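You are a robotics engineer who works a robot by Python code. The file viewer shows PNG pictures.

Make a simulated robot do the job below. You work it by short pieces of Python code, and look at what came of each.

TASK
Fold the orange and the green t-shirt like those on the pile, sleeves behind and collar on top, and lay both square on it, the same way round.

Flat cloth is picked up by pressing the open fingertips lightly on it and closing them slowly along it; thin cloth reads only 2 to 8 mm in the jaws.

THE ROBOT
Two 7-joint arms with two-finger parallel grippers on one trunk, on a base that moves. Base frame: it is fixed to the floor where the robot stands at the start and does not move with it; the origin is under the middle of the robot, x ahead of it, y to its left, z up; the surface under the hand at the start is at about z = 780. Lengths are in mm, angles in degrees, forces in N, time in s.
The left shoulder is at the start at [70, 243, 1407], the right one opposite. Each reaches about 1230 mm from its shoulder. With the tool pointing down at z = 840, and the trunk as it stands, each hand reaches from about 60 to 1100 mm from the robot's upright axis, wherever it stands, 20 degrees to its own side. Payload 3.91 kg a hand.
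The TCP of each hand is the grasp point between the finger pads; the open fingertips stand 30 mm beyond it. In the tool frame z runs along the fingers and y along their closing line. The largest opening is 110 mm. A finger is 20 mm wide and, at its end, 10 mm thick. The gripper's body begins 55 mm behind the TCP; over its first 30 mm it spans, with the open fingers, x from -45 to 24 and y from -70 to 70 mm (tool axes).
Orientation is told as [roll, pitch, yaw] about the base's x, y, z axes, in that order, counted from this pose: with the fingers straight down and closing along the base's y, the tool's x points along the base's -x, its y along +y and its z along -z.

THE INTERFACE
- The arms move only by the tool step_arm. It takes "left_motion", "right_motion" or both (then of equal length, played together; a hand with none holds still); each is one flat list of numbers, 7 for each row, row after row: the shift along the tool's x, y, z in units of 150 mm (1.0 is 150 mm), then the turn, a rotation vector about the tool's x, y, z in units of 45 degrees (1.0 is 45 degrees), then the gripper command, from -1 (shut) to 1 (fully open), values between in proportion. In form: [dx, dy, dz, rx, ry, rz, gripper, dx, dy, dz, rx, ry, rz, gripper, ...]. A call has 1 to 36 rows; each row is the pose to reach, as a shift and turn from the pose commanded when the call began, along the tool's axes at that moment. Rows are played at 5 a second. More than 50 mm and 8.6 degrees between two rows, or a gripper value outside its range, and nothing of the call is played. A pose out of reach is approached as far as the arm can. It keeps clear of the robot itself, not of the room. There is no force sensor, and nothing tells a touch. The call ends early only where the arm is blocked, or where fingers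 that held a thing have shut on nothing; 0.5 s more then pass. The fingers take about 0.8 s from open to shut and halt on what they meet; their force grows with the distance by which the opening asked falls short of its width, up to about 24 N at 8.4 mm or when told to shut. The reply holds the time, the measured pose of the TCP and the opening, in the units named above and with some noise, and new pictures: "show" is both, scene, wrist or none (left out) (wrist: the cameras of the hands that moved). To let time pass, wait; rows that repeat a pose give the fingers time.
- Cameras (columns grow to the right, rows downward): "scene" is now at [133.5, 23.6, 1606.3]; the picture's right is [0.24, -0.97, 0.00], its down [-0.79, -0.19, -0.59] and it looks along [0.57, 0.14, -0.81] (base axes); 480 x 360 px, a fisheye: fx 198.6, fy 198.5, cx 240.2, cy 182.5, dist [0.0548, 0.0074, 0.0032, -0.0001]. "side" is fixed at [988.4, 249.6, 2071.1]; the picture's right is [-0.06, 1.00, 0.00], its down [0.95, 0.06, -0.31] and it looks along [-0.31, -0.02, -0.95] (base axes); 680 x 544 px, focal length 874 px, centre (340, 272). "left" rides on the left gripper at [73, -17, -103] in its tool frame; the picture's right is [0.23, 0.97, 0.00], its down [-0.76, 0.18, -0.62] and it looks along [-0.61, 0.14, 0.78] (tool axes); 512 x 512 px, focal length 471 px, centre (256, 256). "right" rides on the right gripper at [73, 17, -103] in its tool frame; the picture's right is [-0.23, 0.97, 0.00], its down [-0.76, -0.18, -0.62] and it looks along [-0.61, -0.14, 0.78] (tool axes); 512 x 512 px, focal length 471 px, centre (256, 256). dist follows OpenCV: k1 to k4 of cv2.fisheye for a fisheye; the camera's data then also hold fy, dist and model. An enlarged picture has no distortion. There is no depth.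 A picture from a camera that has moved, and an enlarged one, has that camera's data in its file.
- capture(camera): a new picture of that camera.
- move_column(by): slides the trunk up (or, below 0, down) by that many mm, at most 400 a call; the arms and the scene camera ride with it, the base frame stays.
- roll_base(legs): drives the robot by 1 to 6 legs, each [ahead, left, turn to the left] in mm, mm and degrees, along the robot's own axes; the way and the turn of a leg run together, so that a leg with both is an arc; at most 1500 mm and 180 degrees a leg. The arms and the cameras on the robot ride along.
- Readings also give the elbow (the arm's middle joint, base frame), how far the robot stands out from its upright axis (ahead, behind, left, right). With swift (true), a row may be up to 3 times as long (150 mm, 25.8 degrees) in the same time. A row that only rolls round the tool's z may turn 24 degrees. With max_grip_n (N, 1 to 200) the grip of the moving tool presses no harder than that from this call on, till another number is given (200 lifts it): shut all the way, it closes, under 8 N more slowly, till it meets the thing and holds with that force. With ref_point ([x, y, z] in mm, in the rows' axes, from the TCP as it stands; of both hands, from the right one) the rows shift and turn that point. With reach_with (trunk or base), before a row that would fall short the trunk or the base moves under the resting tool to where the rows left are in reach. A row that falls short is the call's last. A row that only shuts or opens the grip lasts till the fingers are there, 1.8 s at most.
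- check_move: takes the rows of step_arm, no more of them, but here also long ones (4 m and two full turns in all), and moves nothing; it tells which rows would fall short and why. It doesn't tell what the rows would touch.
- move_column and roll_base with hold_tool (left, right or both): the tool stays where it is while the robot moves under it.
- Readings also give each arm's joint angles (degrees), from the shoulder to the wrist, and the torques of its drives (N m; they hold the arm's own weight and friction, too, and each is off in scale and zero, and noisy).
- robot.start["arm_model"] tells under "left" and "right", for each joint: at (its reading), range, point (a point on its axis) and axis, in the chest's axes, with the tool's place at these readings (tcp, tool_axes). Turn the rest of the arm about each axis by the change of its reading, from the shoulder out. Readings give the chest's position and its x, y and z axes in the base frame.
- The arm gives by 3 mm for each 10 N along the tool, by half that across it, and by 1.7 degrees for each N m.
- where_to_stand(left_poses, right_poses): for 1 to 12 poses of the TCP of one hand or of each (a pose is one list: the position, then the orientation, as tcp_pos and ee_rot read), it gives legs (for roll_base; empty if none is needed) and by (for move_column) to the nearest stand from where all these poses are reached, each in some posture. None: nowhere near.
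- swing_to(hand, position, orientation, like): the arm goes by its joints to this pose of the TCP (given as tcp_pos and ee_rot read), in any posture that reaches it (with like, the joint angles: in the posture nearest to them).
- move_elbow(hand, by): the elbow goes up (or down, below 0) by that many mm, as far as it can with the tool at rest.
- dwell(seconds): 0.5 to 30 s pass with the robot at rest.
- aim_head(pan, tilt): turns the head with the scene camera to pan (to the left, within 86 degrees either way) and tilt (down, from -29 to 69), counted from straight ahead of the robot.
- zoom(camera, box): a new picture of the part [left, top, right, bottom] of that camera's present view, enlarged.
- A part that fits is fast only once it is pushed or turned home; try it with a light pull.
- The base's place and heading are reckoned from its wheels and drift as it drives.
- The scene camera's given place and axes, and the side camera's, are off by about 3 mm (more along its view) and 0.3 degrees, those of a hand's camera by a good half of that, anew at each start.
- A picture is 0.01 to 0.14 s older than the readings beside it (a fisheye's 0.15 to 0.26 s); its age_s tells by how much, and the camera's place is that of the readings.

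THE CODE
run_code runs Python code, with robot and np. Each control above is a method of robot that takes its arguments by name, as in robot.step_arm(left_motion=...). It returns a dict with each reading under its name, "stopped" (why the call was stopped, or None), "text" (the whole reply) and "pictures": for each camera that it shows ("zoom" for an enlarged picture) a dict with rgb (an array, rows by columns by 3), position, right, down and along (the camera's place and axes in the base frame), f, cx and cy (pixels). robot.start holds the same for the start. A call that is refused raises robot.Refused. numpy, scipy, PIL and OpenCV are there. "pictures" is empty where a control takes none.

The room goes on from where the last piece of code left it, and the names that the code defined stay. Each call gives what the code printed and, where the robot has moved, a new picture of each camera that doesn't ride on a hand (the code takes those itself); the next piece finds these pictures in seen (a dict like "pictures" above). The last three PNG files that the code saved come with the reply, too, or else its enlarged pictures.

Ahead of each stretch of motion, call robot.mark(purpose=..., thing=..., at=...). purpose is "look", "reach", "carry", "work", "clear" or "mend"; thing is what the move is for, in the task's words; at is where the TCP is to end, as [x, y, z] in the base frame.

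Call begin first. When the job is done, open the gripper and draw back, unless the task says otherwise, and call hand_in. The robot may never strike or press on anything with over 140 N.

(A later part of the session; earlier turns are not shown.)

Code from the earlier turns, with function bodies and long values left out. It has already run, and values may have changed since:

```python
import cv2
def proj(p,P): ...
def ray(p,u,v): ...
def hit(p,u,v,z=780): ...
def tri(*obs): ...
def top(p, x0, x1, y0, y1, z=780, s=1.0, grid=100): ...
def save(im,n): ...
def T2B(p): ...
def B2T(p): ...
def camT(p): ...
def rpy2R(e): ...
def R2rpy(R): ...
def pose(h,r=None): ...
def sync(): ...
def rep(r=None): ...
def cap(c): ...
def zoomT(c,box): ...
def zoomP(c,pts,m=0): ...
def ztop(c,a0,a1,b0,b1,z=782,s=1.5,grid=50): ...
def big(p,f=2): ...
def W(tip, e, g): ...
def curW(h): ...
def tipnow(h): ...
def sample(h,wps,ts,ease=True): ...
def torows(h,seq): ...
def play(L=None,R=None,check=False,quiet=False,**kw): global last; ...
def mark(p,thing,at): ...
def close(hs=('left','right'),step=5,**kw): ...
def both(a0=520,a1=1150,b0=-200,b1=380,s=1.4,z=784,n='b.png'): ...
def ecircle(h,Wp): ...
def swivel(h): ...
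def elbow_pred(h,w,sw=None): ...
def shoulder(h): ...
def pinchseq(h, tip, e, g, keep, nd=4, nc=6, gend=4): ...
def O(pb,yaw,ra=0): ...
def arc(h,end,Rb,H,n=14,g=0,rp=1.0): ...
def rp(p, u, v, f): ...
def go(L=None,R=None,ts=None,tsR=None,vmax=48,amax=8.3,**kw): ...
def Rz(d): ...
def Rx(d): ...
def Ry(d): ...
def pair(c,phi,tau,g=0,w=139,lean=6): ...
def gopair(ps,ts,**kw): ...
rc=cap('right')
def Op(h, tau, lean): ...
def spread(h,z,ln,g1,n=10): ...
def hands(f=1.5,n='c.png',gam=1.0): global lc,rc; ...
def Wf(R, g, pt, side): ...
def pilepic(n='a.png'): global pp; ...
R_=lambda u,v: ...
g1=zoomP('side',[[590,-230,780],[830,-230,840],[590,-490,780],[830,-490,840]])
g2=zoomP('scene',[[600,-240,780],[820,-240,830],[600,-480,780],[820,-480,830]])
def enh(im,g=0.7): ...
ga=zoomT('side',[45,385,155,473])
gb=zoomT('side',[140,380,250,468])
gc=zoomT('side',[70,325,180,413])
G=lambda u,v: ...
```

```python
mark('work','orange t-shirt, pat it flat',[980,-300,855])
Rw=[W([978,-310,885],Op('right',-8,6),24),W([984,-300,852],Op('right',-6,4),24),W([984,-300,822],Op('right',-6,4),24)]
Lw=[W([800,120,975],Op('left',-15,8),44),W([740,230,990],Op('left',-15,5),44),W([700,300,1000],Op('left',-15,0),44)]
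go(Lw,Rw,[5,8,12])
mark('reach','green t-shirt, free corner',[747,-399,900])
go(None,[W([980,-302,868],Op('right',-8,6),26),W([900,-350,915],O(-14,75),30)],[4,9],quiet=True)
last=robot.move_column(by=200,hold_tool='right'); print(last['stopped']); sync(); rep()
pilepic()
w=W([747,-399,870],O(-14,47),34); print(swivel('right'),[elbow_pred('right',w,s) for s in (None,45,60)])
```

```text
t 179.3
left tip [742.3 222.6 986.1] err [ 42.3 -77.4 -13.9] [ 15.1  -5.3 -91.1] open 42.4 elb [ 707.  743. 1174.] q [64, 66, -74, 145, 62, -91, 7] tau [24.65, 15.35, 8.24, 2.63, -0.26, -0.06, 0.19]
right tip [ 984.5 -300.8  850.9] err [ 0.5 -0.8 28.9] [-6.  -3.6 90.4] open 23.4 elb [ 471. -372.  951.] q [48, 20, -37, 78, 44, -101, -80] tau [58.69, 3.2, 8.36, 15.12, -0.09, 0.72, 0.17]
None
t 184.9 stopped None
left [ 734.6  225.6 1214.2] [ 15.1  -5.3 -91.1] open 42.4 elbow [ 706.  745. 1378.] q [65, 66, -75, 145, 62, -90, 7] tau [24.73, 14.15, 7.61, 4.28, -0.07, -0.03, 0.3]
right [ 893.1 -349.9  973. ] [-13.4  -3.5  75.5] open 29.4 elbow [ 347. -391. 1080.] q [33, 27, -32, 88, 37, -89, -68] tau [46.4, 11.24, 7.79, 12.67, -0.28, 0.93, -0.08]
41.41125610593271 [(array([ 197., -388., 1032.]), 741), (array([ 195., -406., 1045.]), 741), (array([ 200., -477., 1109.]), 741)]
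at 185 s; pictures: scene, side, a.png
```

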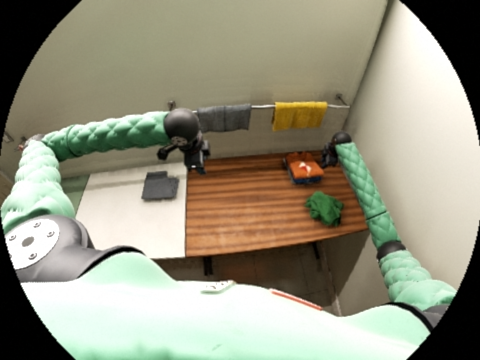

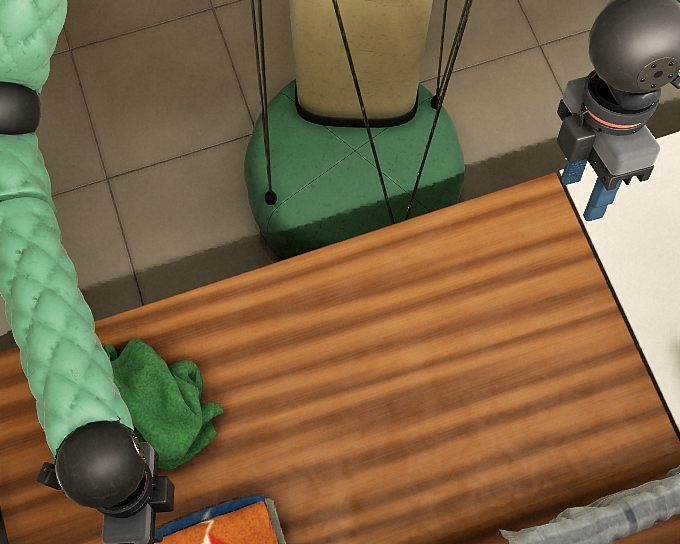

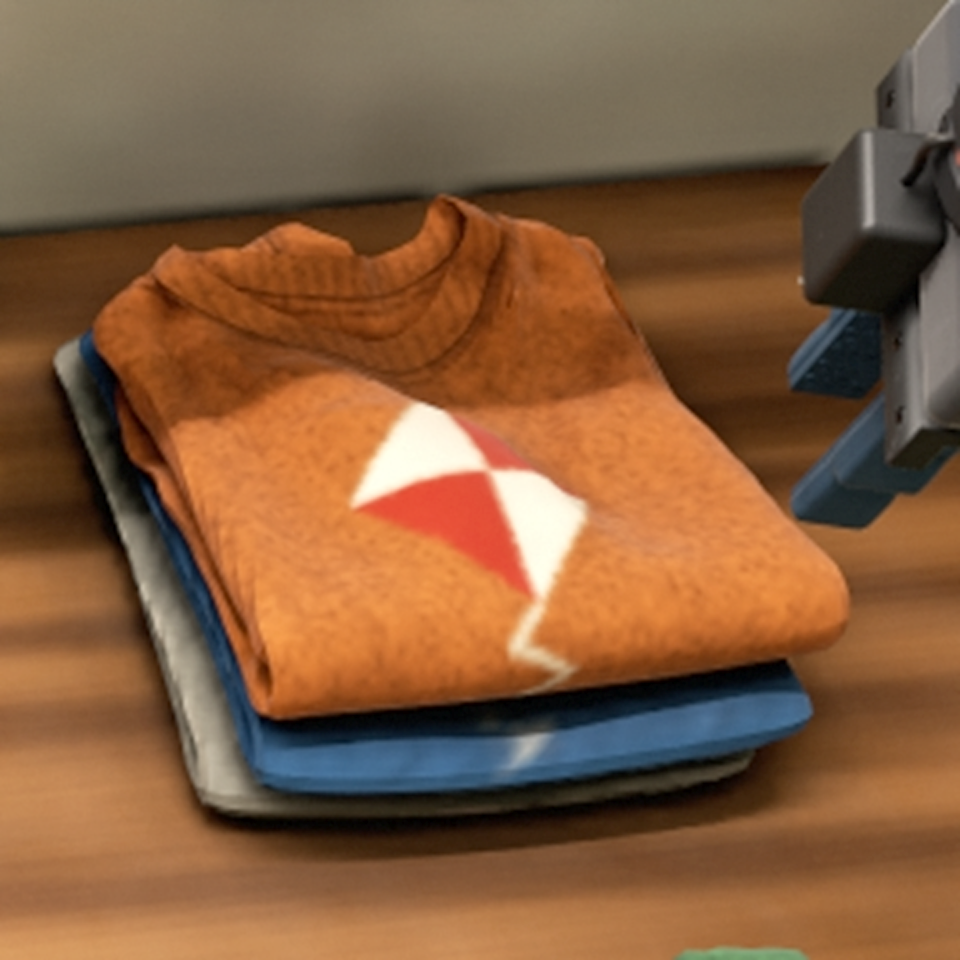

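```python
_play=play
def play(L=None,R=None,check=False,quiet=False,**kw):
    r=_play(L,R,check=check,quiet=quiet,**kw)
    if not check and not r['stopped'] and max(np.linalg.norm(tipnow(h)-curW(h)[0]) for h in ('left','right'))>9:
        print('SHORT?',r['text'][-400:]); sync()
    return r
mark('reach','green t-shirt, free corner',[740,-404,900])
go(None,[W([800,-390,905],O(-14,56),32),W([750,-399,866],O(-14,47),34)],[5,9]); print(swivel('right'))
rc=cap('right'); save(enh(big(rc,2)[::-1,::-1].copy()),'c.png')
g2=zoomP('scene',[[680,-350,800],[800,-350,900],[680,-470,800],[800,-470,900]]); save(enh(big(g2,2)),'b.png')
```

```text
t 187.2
left tip [ 742.4  222.2 1185.7] err [ 0.  -0.6  0.3] [ 15.1  -5.2 -91.1] open 42.4 elb [ 707.  744. 1377.] q [65, 66, -75, 145, 62, -90, 7] tau [24.98, 13.25, 8.13, 2.98, -0.31, -0.09, 0.22]
right tip [ 749.6 -399.2  866.1] err [-0.4 -0.2  0.1] [-10.7  -9.5  47.8] open 32.5 elb [ 190. -389. 1034.] q [14, 32, -20, 98, 35, -85, -45] tau [32.34, 19.77, 7.89, 14.18, -0.39, 1.03, -0.09]
41.966602256031585
at 187 s; pictures: scene, side, c.png, b.png
```

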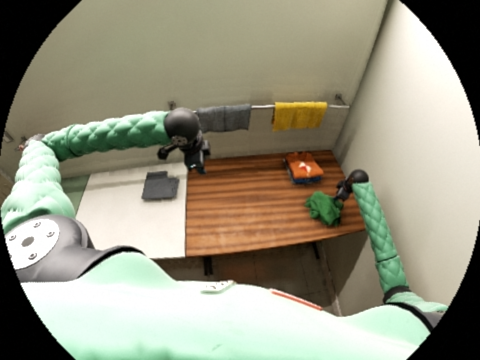

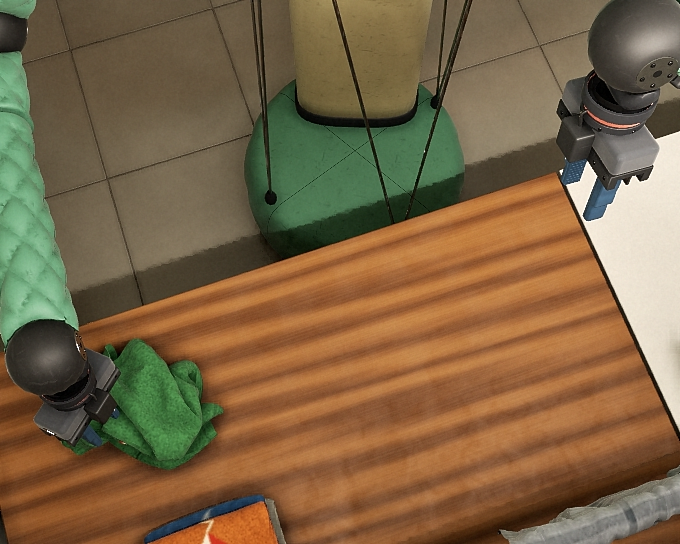

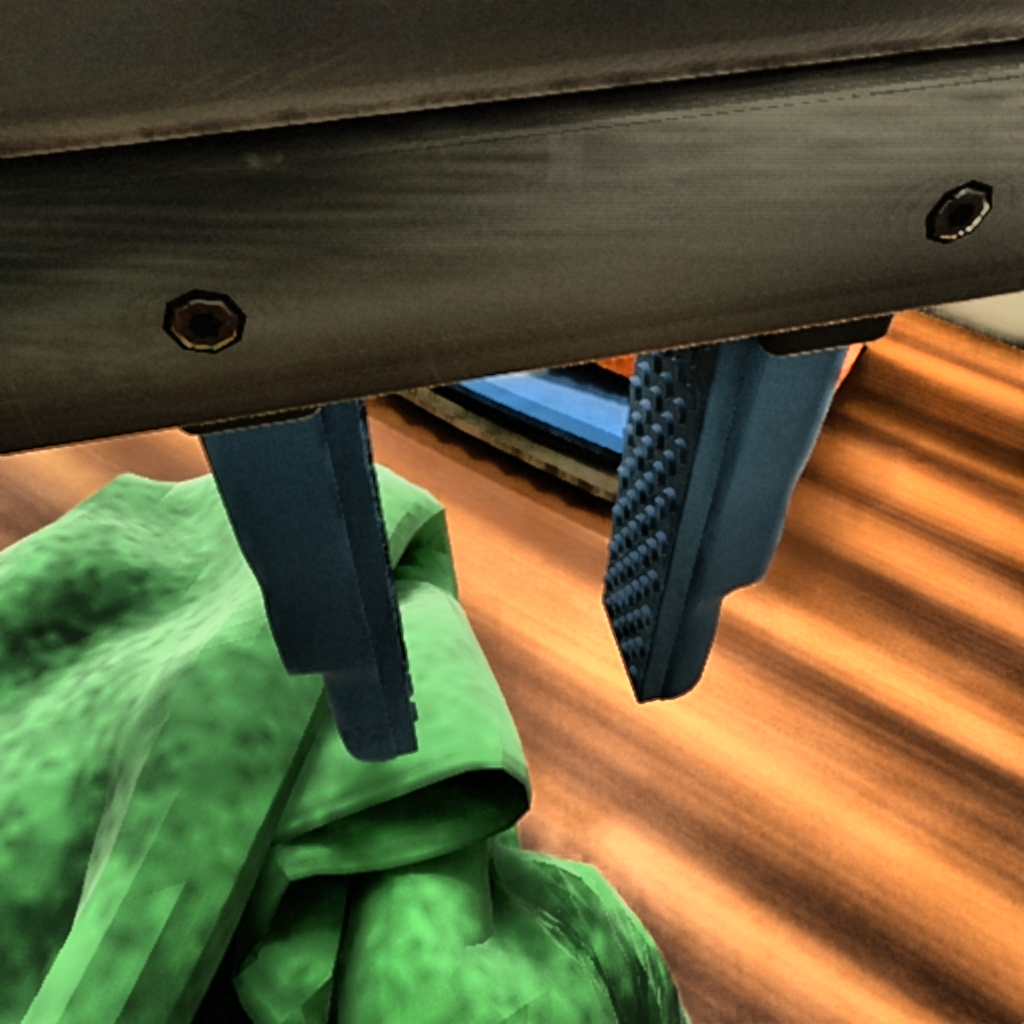

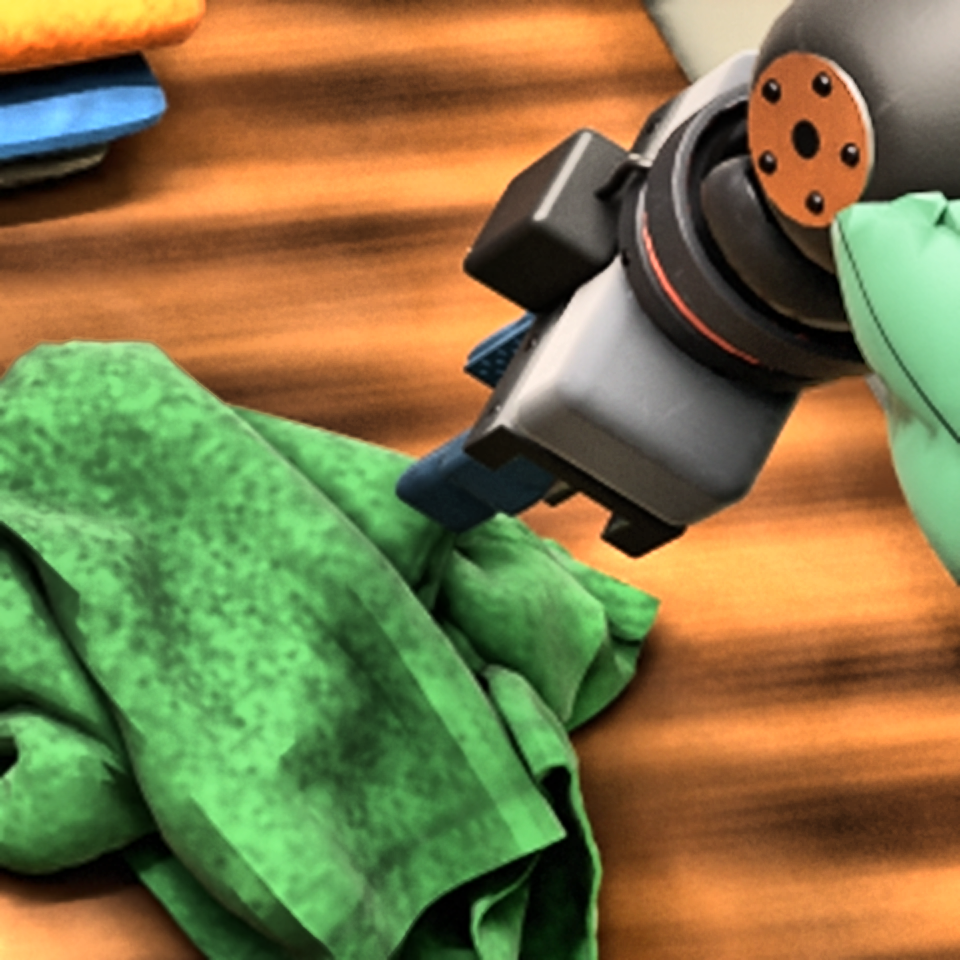

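```python
mark('reach','green t-shirt, both sleeves',[640,-410,900])
Rw=[W([700,-408,885],O(-20,40),34),W([635,-412,868],O(-26,20),34)]
Lw=[W([780,-120,1010],O(-10,-75),40),W([800,-268,822],O(0,-62,-8),36)]
print([elbow_pred('right',Rw[-1],s) for s in (None,55)])
go(Lw,Rw,[11,19],[6,12],check=True)
go(Lw,Rw,[11,19],[6,12]); print(swivel('right'))
lc=cap('left');rc=cap('right'); save(enh(big(rc,2)[::-1,::-1].copy()),'c.png'); save(enh(big(lc,2)[::-1,::-1].copy()),'b.png')
```

```text
[(array([  45., -347., 1016.]), 655), (array([  39., -422., 1069.]), 655)]
left rows 19 max step 47.3 mm 3.2 deg
right rows 19 max step 15.6 mm 4.8 deg
every row is in reach
t 192.2
left tip [ 799.7 -267.4  821.5] err [-0.3  0.6 -0.5] [ -3.9  -6.9 -62. ] open 36.4 elb [ 723.  256. 1135.] q [50, 7, -80, 72, 52, -74, 23] tau [42.47, -5.13, 9.09, 10.41, -0.05, 0.14, 0.06]
right tip [ 635.4 -411.6  867.1] err [ 0.4  0.4 -0.9] [ -9.7 -24.4  21.9] open 32.5 elb [  40. -333. 1011.] q [-6, 31, -4, 112, 33, -74, -26] tau [18.88, 22.3, 7.13, 13.93, 0.25, 1.4, -0.22]
39.51287606220981
at 192 s; pictures: scene, side, c.png, b.png
```

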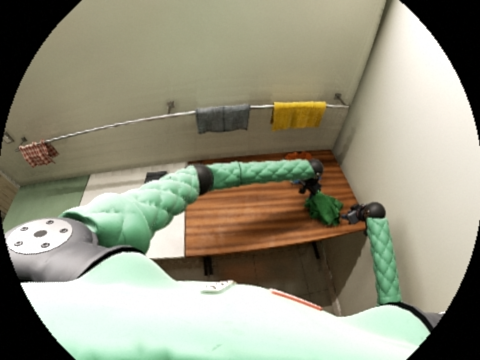

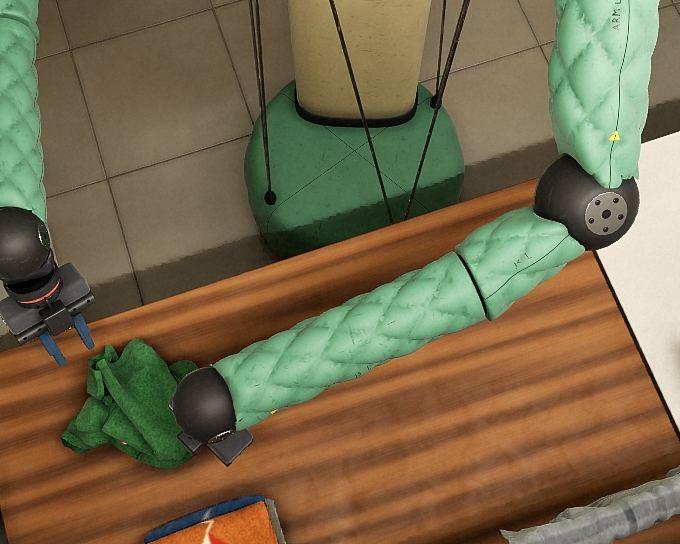

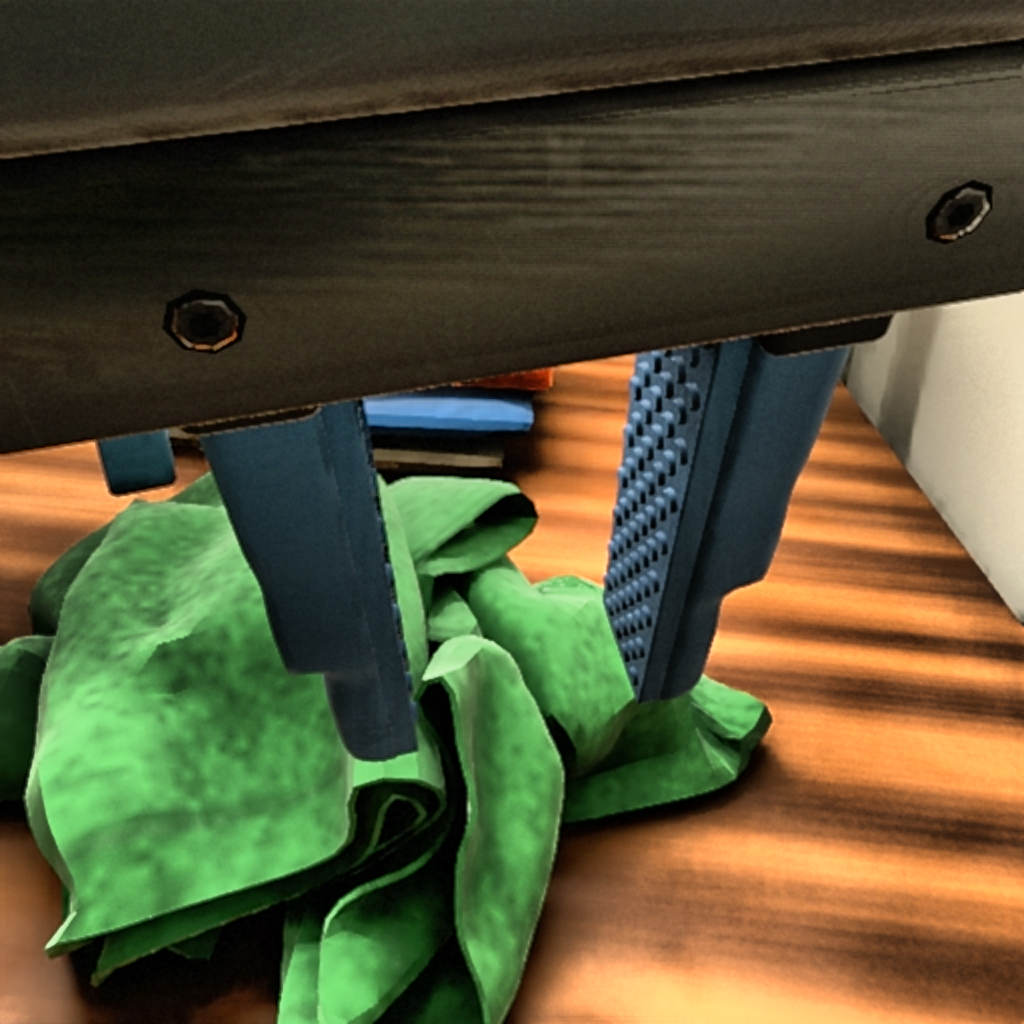

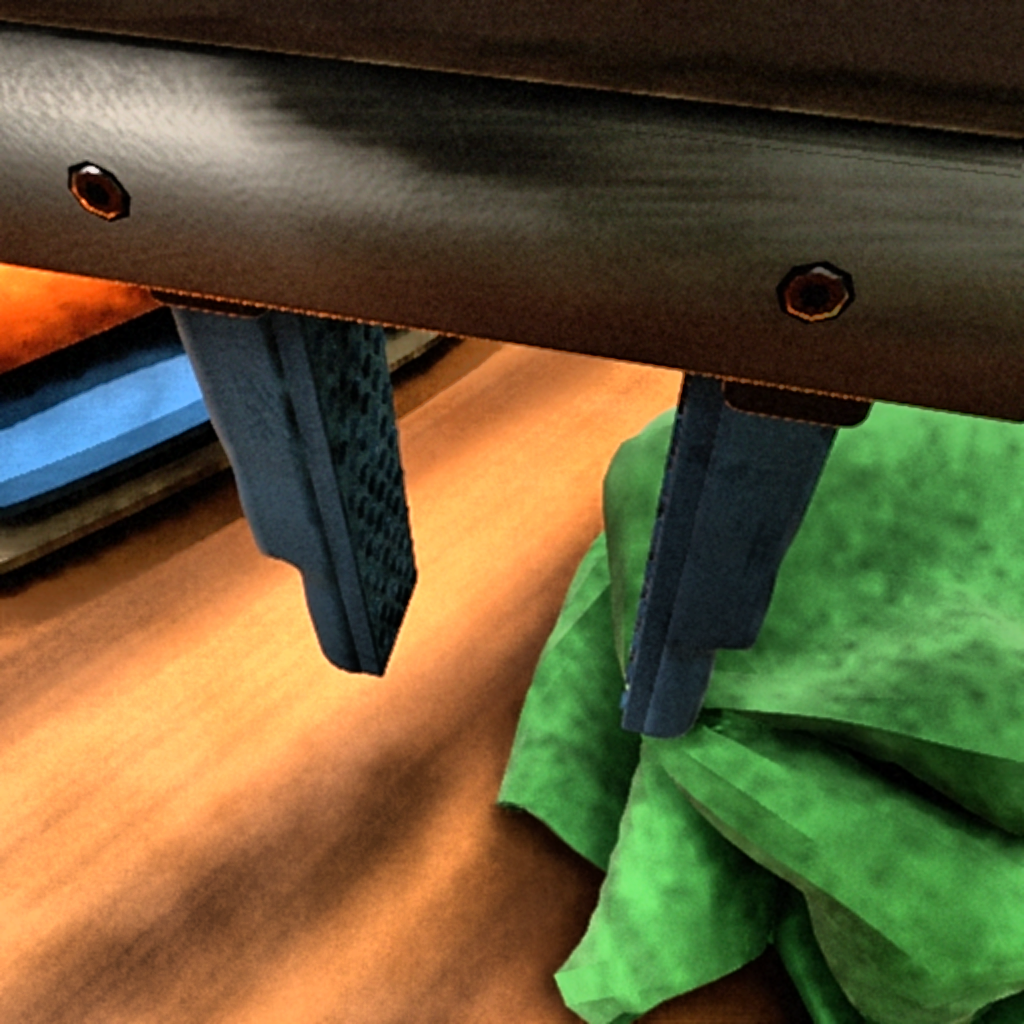

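```python
gc=zoomT('side',[70,325,160,397]); gs=zoomP('scene',[[600,-350,780],[690,-350,850],[600,-440,780],[690,-440,850]])
save(enh(big(gc,1.5)[::-1,::-1].copy()),'a.png'); save(enh(big(gs,2)),'b.png')
print('far sleeve tip',tri(rp(lc,498,803,2),G(204,295)))
print('hem edge',hit(lc,512-600/2,512-865/2,786), 'top edge',hit(lc,512-545/2,512-650/2,786))
save(top(lc,730,850,-330,-220,786,6,20),'c.png')
```

```text
far sleeve tip (array([ 793.33730741, -262.94460935,  790.66469242]), [1.5298821125616202, 1.5298821125616502])
hem edge [ 774.73638214 -267.25904701  786.        ] top edge [ 810.93611885 -296.21676735  786.        ]
at 192 s; pictures: a.png, b.png, c.png
```

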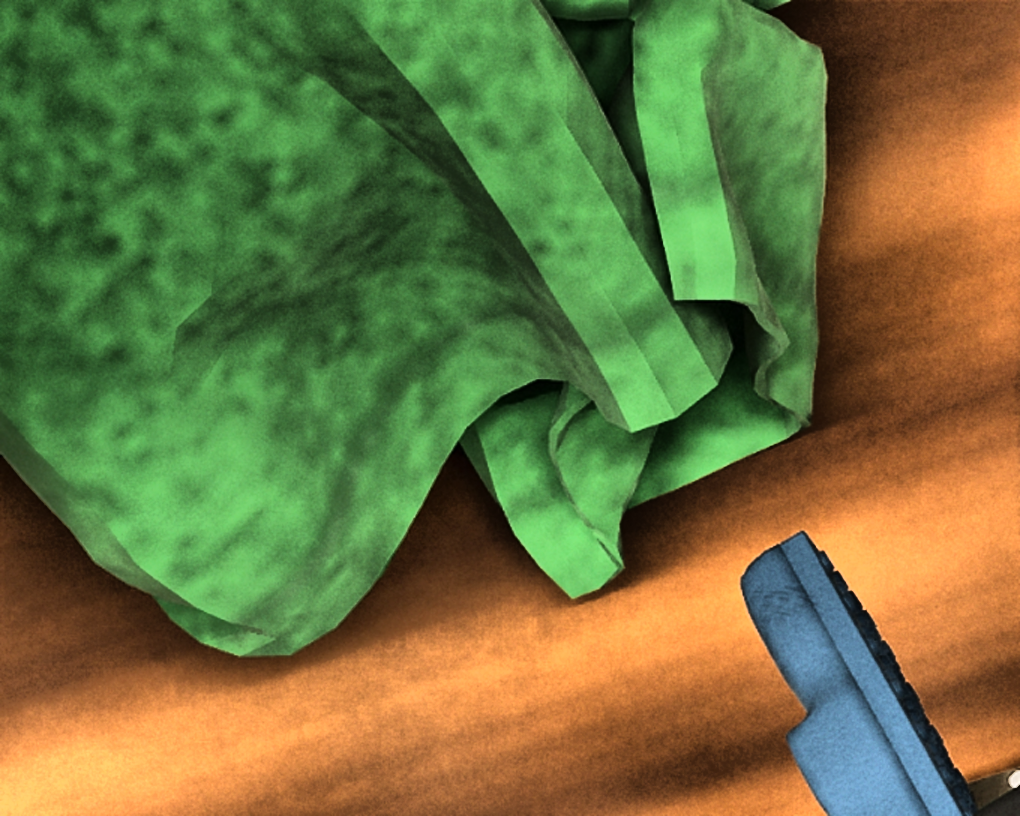

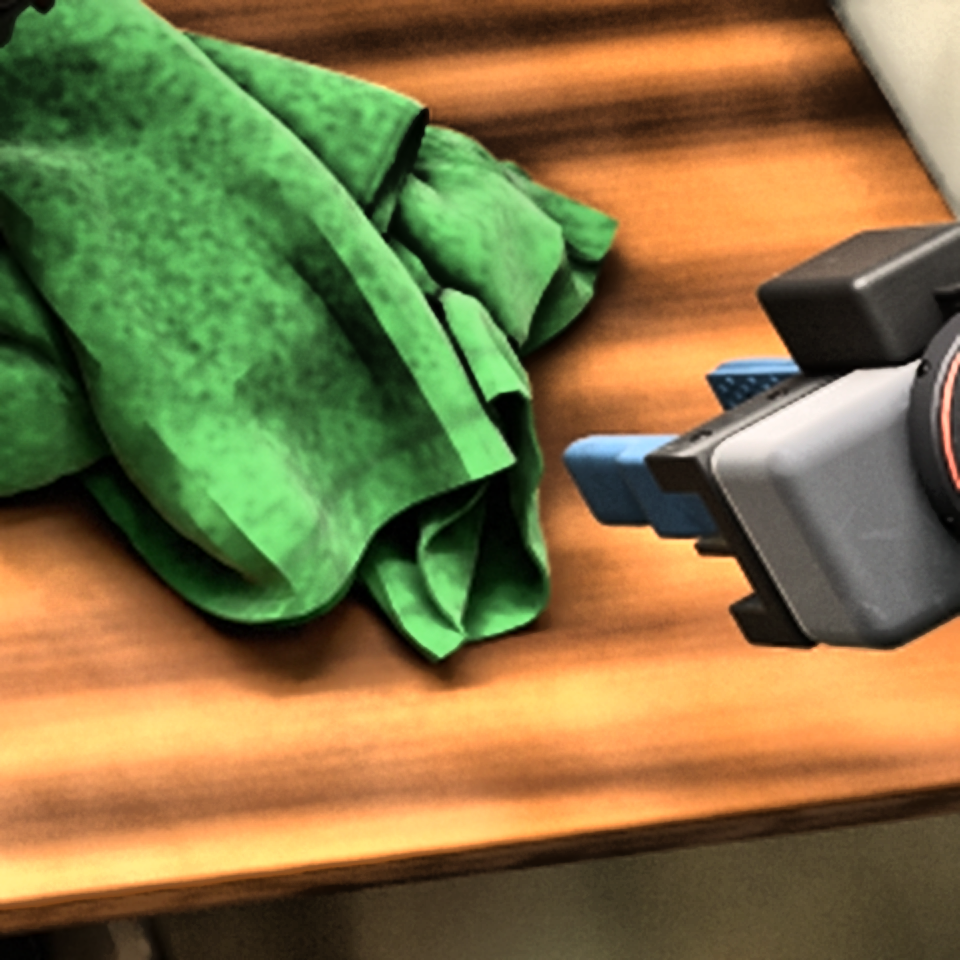

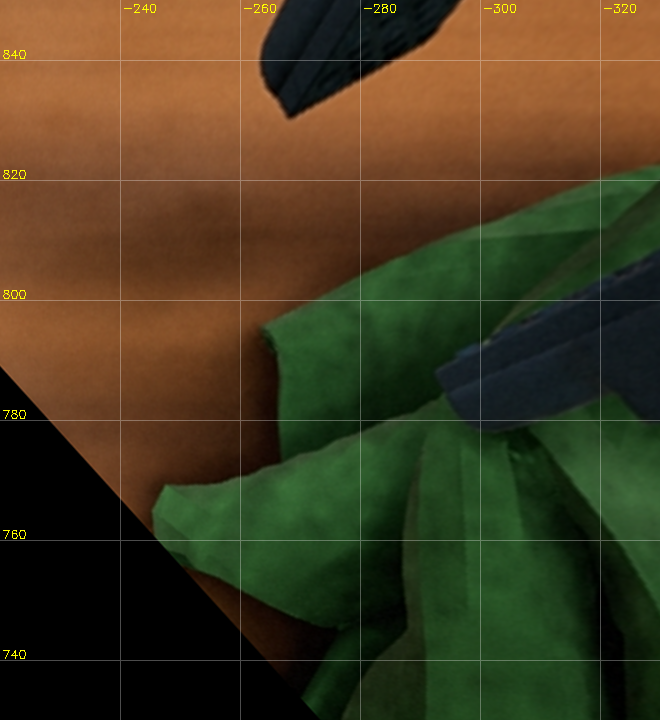

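```python
C=lambda u,v: rp(gc,u,v,1.5)
print(tri(C(808,422),(gs,545/2,605/2)), tri(C(757,385),rp(rc,458,880,2)), tri(C(675,299),rp(rc,424,680,2)), tri(C(550,440),rp(rc,325,920,2)),tri(C(718,382),rp(rc,443,795,2)),sep='\n')
```

```text
(array([ 623.96780137, -414.55707029,  784.02448073]), [1.0209693355164615, 1.0209693355162546])
(array([ 639.28153894, -403.65922071,  814.60695838]), [0.41843291730386184, 0.418432917303753])
(array([ 661.70556297, -391.70487183,  842.52417495]), [0.39103713625674175, 0.3910371362569343])
(array([ 637.16838992, -378.66656075,  802.29111422]), [0.6428373437205865, 0.6428373437204696])
(array([ 645.64561853, -397.81220878,  828.34659944]), [1.152947595816813, 1.152947595816727])
at 192 s; pictures: none, as the robot has not moved
```

```python
mark('reach','green t-shirt, both sleeves',[623,-411,814])
Rw=[W([612,-411,835],O(-44,4),24),W([628,-411,808],O(-50,0),20),W([648,-411,795],O(-50,0),20)]
Lw=[W([799,-274,808],O(0,-62,-8),28),W([797.5,-277,792],O(0,-62,-8),26),W([797.5,-277,780],O(0,-62,-8),26)]
go(Lw,Rw,[5,8,11])
lc=cap('left');rc=cap('right'); save(np.hstack([enh(big(lc,1.5)[::-1,::-1].copy()),enh(big(rc,1.5)[::-1,::-1].copy())]),'c.png')
```

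```text
t 194.8
left tip [ 796.6 -276.4  784.3] err [-0.9  0.6  4.3] [ -4.  -7. -62.] open 25.5 elb [ 707.  238. 1123.] q [49, 4, -80, 67, 51, -71, 21] tau [35.17, -5.36, 2.76, 6.31, -0.4, 0.29, 0.15]
right tip [ 647.9 -410.2  794. ] err [-0.1  0.8 -1. ] [  0.1 -50.3  -0.3] open 19.5 elb [   9. -224.  974.] q [-14, 20, 4, 103, 42, -43, -29] tau [12.66, 14.98, 4.63, 15.1, 0.41, 1.31, 0.16]
at 195 s; pictures: scene, side, c.png
```

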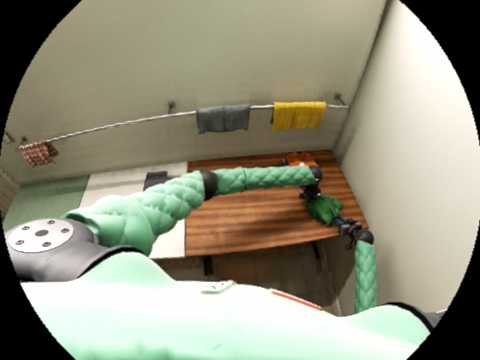

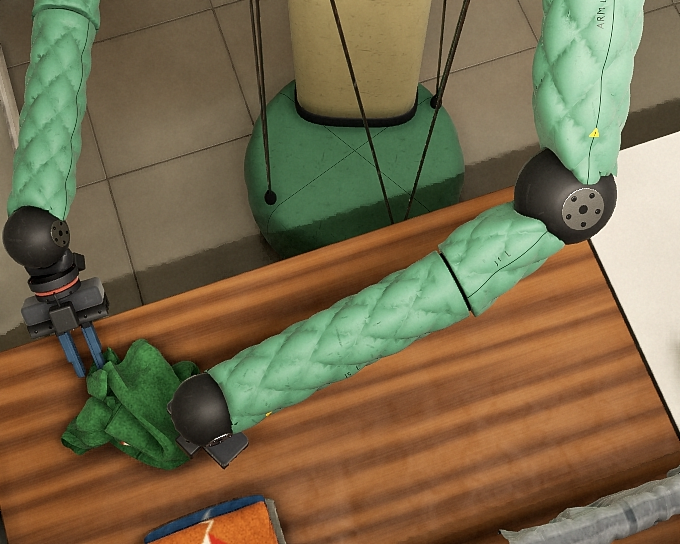

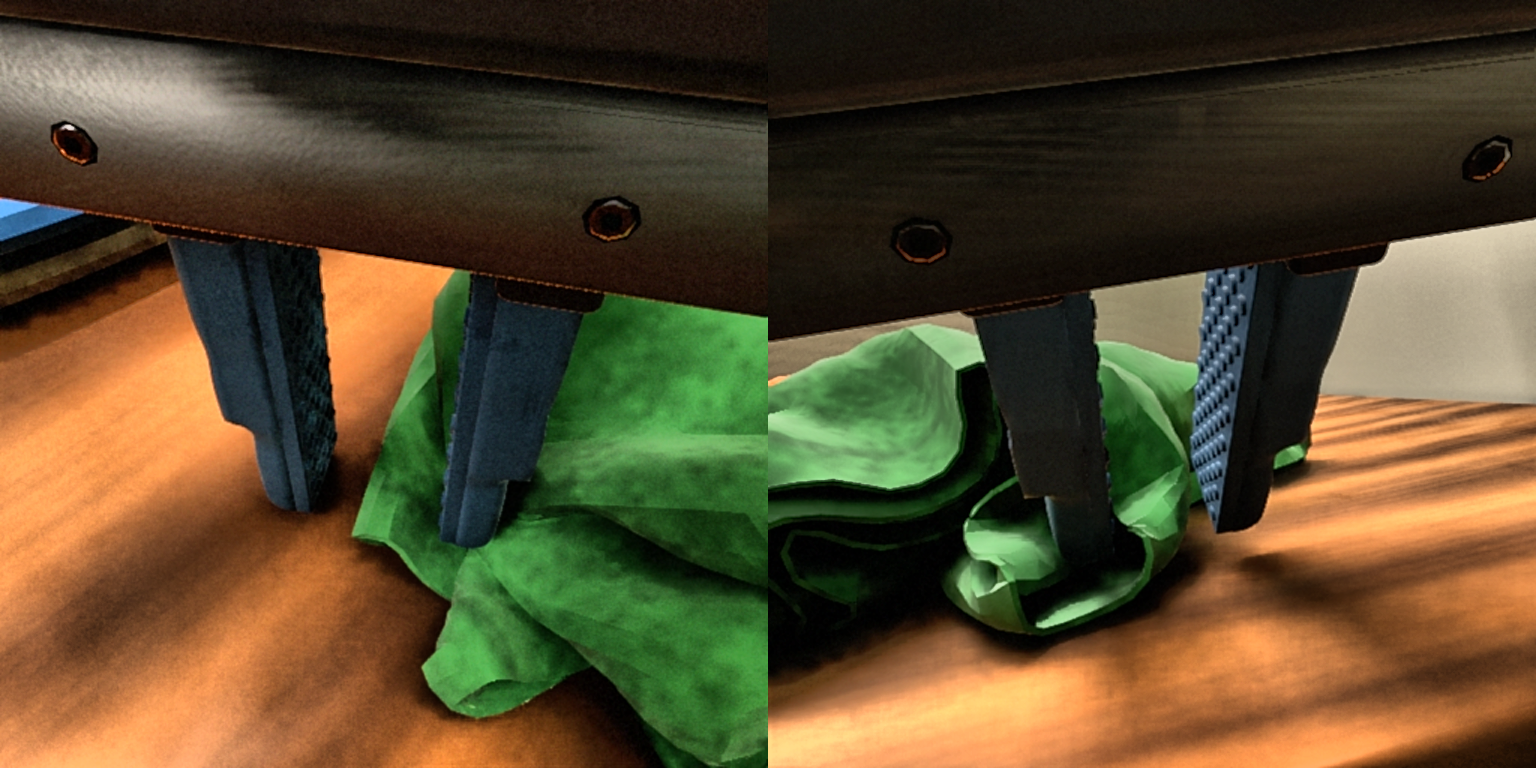

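```python
def closeseq(h,keep,nc=5,gend=3):
    a,R,g=curW(h); keep=np.array(keep,float); s=[]
    for i in range(1,nc+1):
        gi=g*(1-i/nc); s.append((a+keep*(g-max(gi,gend))/2,R,gi))
    return s+[s[-1]]
play(closeseq('left',[-0.88,-0.47,0]),closeseq('right',[0,0.6,0]))
def hands2(n='c.png'):
    global lc,rc
    lc=cap('left');rc=cap('right'); save(np.hstack([enh(big(lc,1.5)[::-1,::-1].copy()),enh(big(rc,1.5)[::-1,::-1].copy())]),n)
hands2()
```

```text
t 196.0
left tip [ 788.4 -281.2  783.1] err [1.  1.3 3.1] [ -4.   -7.2 -61.4] open 2.3 elb [ 707.  235. 1123.] q [49, 4, -81, 67, 50, -71, 22] tau [35.84, -5.61, 2.68, 7.6, 0.06, -0.2, 0.13]
right tip [ 648.3 -405.8  794.7] err [ 0.3  0.1 -0.3] [  0.3 -50.2  -0.5] open 2.1 elb [   9. -221.  973.] q [-14, 20, 4, 103, 42, -44, -29] tau [9.83, 16.7, 3.89, 15.63, 0.38, 1.45, 0.09]
at 196 s; pictures: scene, side, c.png
```

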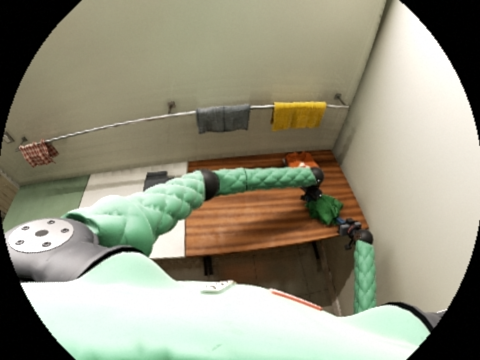

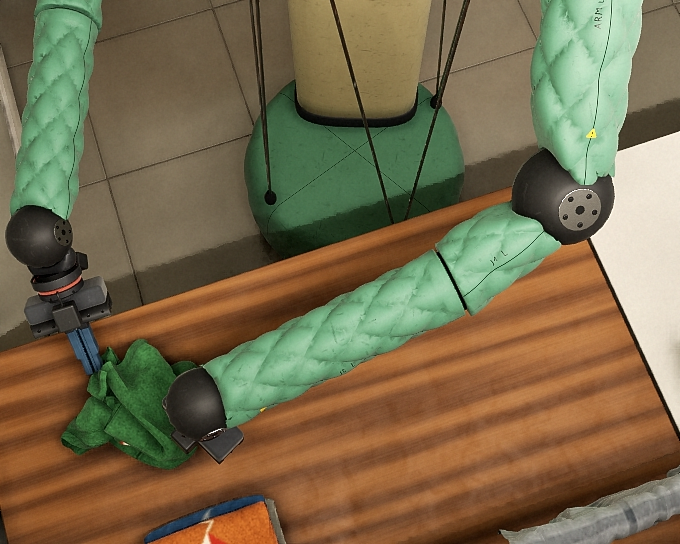

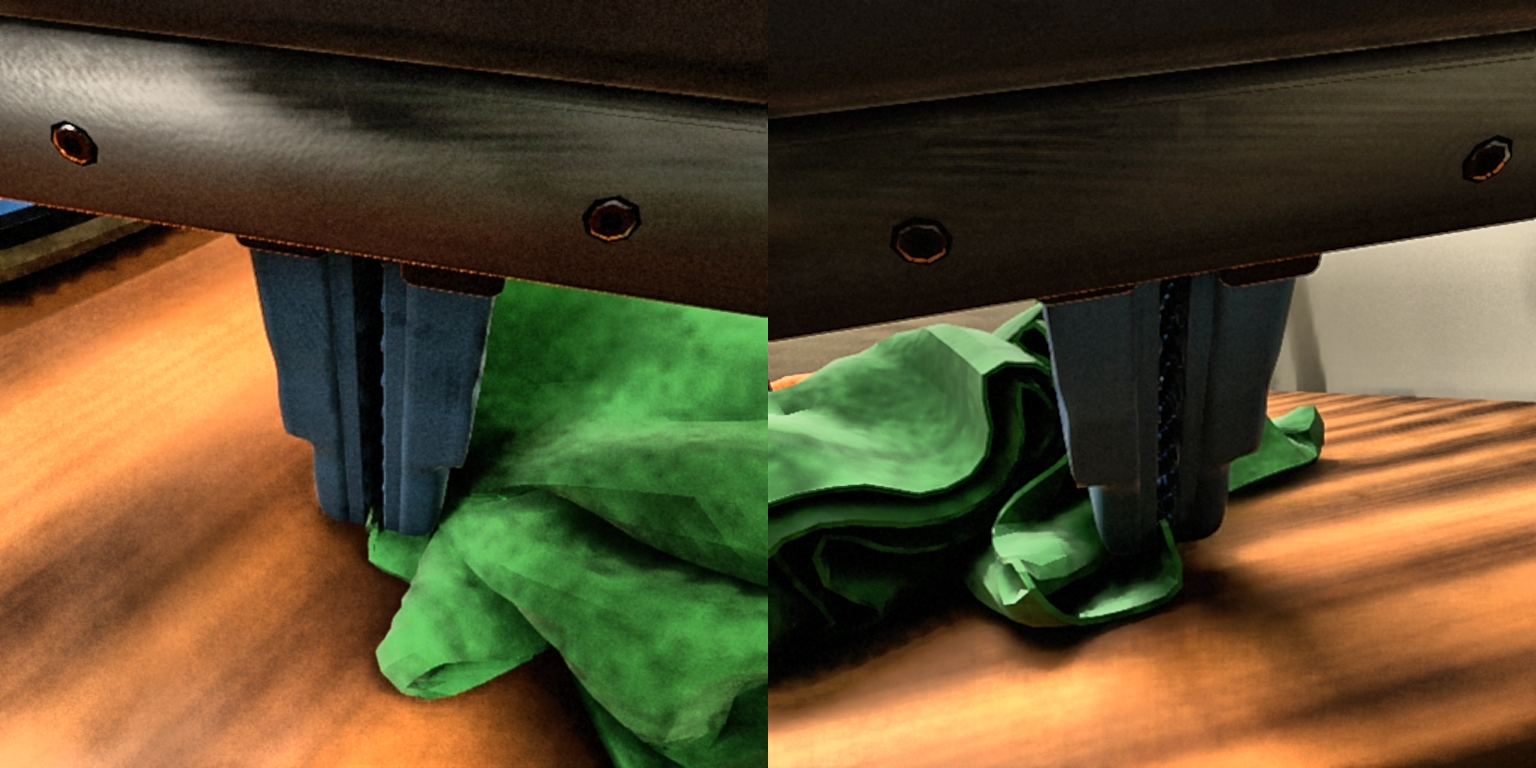

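```python
mark('work','green t-shirt, lift by the sleeves',[760,-150,1130])
Lw=[W([792,-272,830],O(-2,-62,-8),0),W([795,-225,960],O(-6,-66,-8),0),W([790,-120,1110],O(-14,-75,-8),0)]
Rw=[W([640,-408,840],O(-48,2),0),W([650,-405,965],O(-40,10),0),W([690,-370,1110],O(-32,25),0)]
print([elbow_pred('right',w,s) for w in Rw for s in (None,60)],swivel('right'))
go(Lw,Rw,[4,10,18],check=True)
go(Lw,Rw,[4,10,18]); print(swivel('right'))
def gpic(lo,hi,n='a.png',c='scene',f=2):
    q=zoomP(c,[[a,b,z] for a in (lo[0],hi[0]) for b in (lo[1],hi[1]) for z in (lo[2],hi[2])])
    im=big(q,f); save(im if c=='scene' else im[::-1,::-1].copy(),n); return q
gs=gpic([620,-450,780],[820,-80,1130]); hands2()
```

```text
[(array([   9., -232.,  972.]), 672), (array([ -16., -407., 1071.]), 672), (array([  47., -286.,  982.]), 591), (array([  12., -460., 1109.]), 591), (array([ 162., -366., 1012.]), 543), (array([ 118., -527., 1163.]), 543)] 30.464982283854035
left rows 18 max step 30.3 mm 2.1 deg
right rows 18 max step 26.2 mm 2.8 deg
every row is in reach
t 200.3
left tip [ 790.  -119.  1109.9] err [-0.   1.  -0.1] [ 11.4 -10.9 -76.9] open 2.3 elb [ 816.  405. 1261.] q [64, 25, -78, 113, 53, -94, 26] tau [42.34, 3.73, 12.67, 5.97, -0.22, -0.14, -0.08]
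right tip [ 689.1 -369.3 1109.1] err [-0.9  0.7 -0.9] [-14.8 -28.7  28.6] open 2.1 elb [ 137. -398. 1040.] q [8, 35, -4, 127, 39, -92, -18] tau [25.98, 21.4, 7.17, 11.14, -0.08, 1.67, -0.3]
36.87642137817041
at 202 s; pictures: scene, side, a.png, c.png
```

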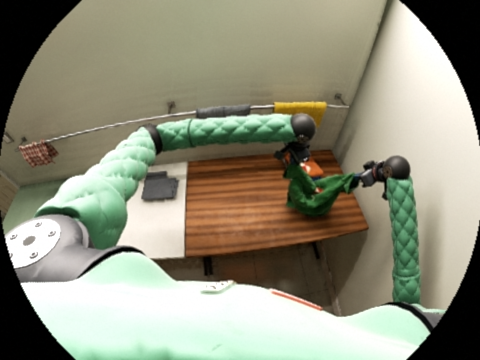

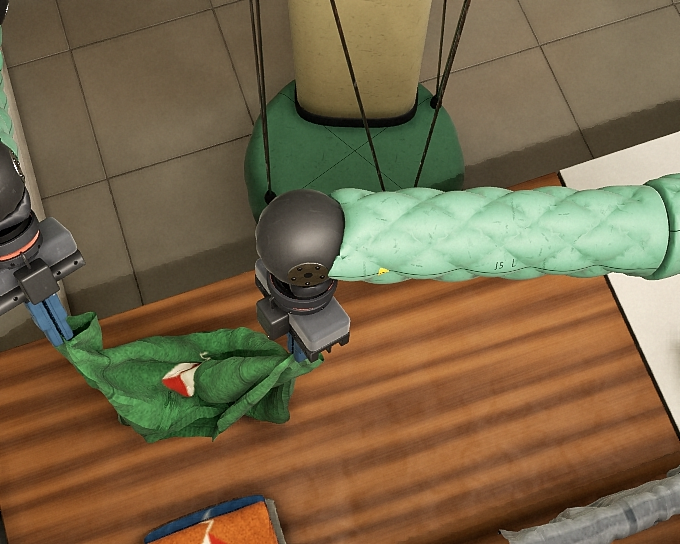

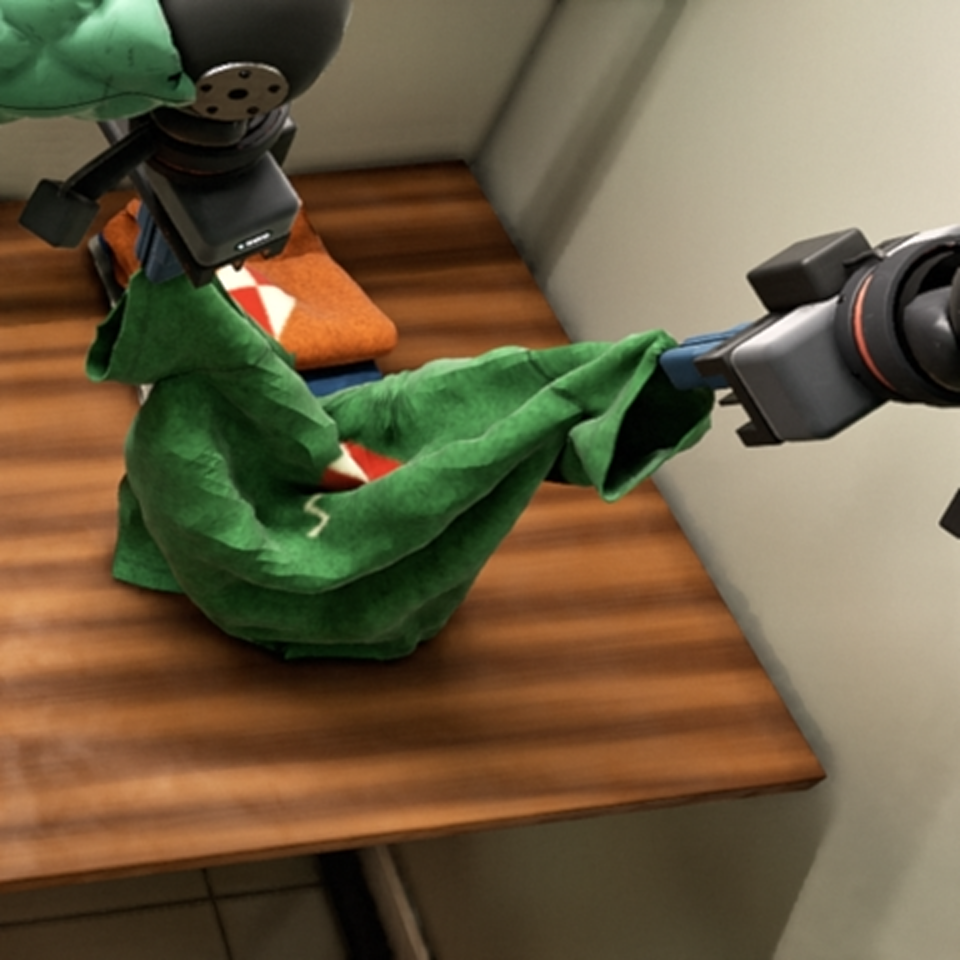

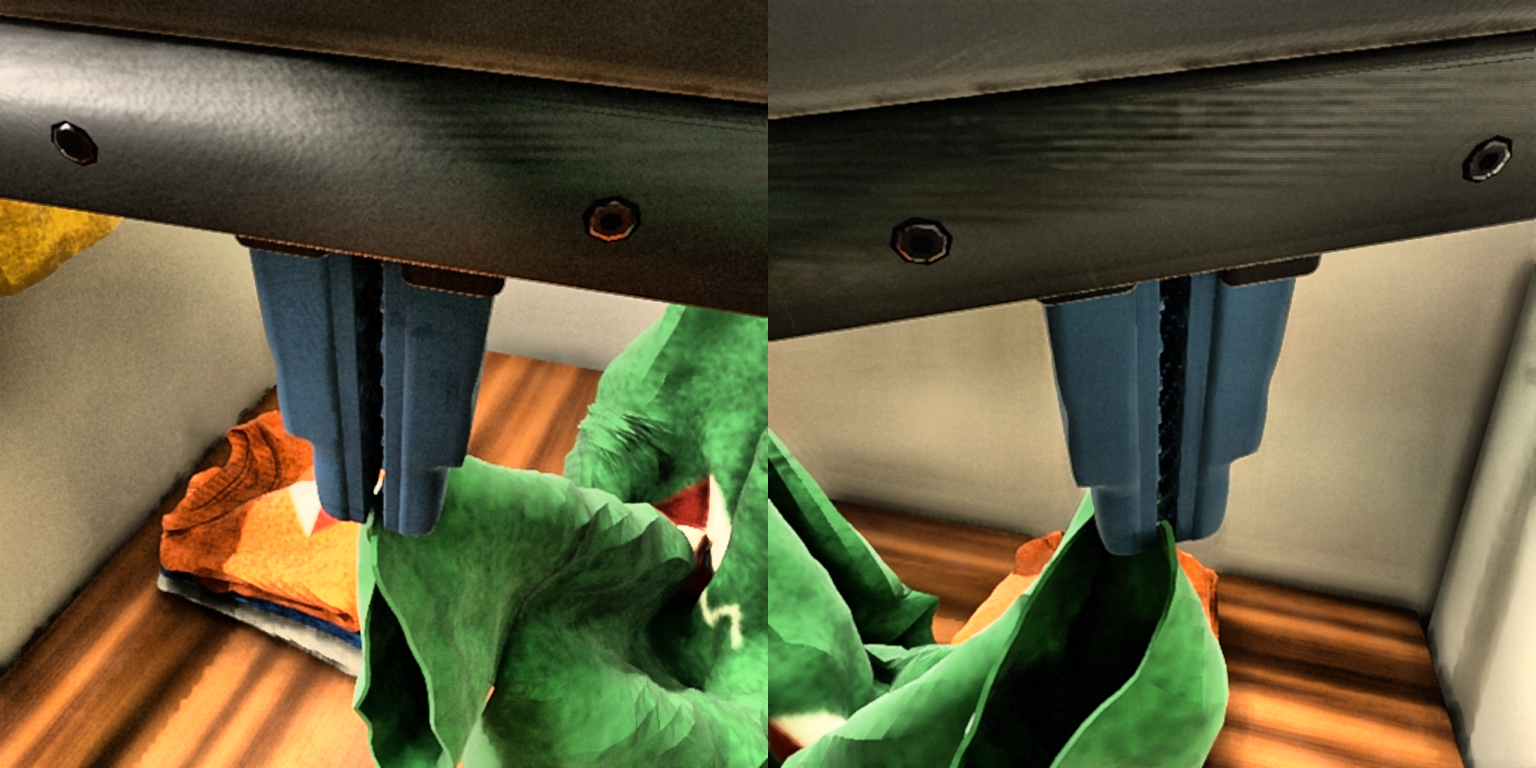

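```python
mark('carry','green t-shirt to the free table',[785,35,1135])
last=robot.roll_base(legs=[[-71,44,20.4]]); print(last['stopped']); sync(); rep()
print(B2T(list(last['robot x, y, heading'][:2])+[0]),last['robot x, y, heading'],swivel('right'))
Lw=[W([850,335,1190],Op('left',-35,2),0)]
Rw=[W([850,-115,1190],Op('right',-35,26),0)]
print([elbow_pred('right',w,s) for w in Rw for s in (None,60,80)],elbow_pred('left',Lw[0]))
go(Lw,Rw,[10],check=True)
```

```text
None
t 203.9 stopped None
left [ 783.6  167.4 1139.7] [ 11.8 -11.2 -57.2] open 2.3 elbow [ 639.  668. 1261.] q [64, 25, -78, 114, 52, -94, 26] tau [42.34, 2.07, 10.9, 5.66, -0.49, 0.08, 0.18]
right [ 767.  -109.  1135.7] [-14.9 -28.7  48.6] open 2.3 elbow [ 274. -320. 1040.] q [8, 35, -4, 127, 39, -92, -18] tau [26.79, 22.52, 7.71, 10.97, -0.17, 1.53, -0.15]
[112.95791697 232.33148515   0.        ] [15.0, 257.9, 22.3] 36.913650993518445
[(array([ 342., -345., 1075.]), 603), (array([ 331., -460., 1199.]), 603), (array([ 341., -517., 1335.]), 603)] (array([ 554.,  804., 1277.]), 566)
left rows 10 max step 28.3 mm 5.9 deg
right rows 10 max step 15.4 mm 7.7 deg
every row is in reach
at 205 s; pictures: scene, side
```

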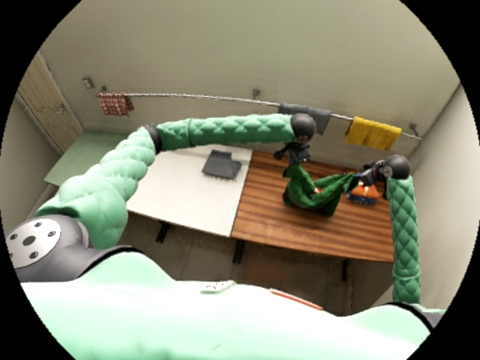

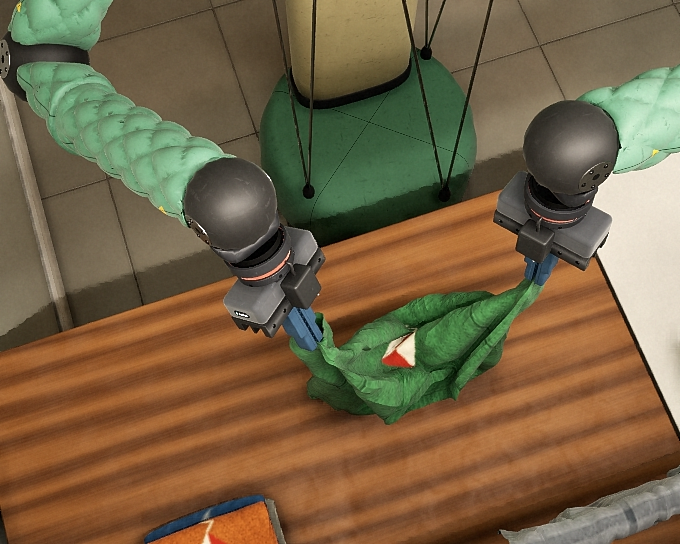

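```python
mark('work','green t-shirt, spread it',[833,110,1215])
go(Lw,Rw,[11]); print(swivel('right'))
gs=gpic([780,-160,780],[900,380,1200]); hands2()
```

```text
t 208.5
left tip [ 850.4  334.6 1189.1] err [ 0.4 -0.4 -0.9] [ 35.1  -1.6 -91. ] open 2.1 elb [ 577.  825. 1364.] q [73, 45, -83, 124, 43, -83, -11] tau [39.27, 8.59, 11.78, 3.24, -0.79, 0.18, -0.02]
right tip [ 850.4 -114.9 1189.4] err [ 0.4  0.1 -0.6] [-38.  -21.2 105.7] open 2.3 elb [ 325. -395. 1121.] q [17, 45, -7, 119, 64, -78, -68] tau [31.93, 29.11, 8.84, 8.74, -0.31, 1.44, -0.17]
46.32134545659042
at 209 s; pictures: scene, side, a.png, c.png
```

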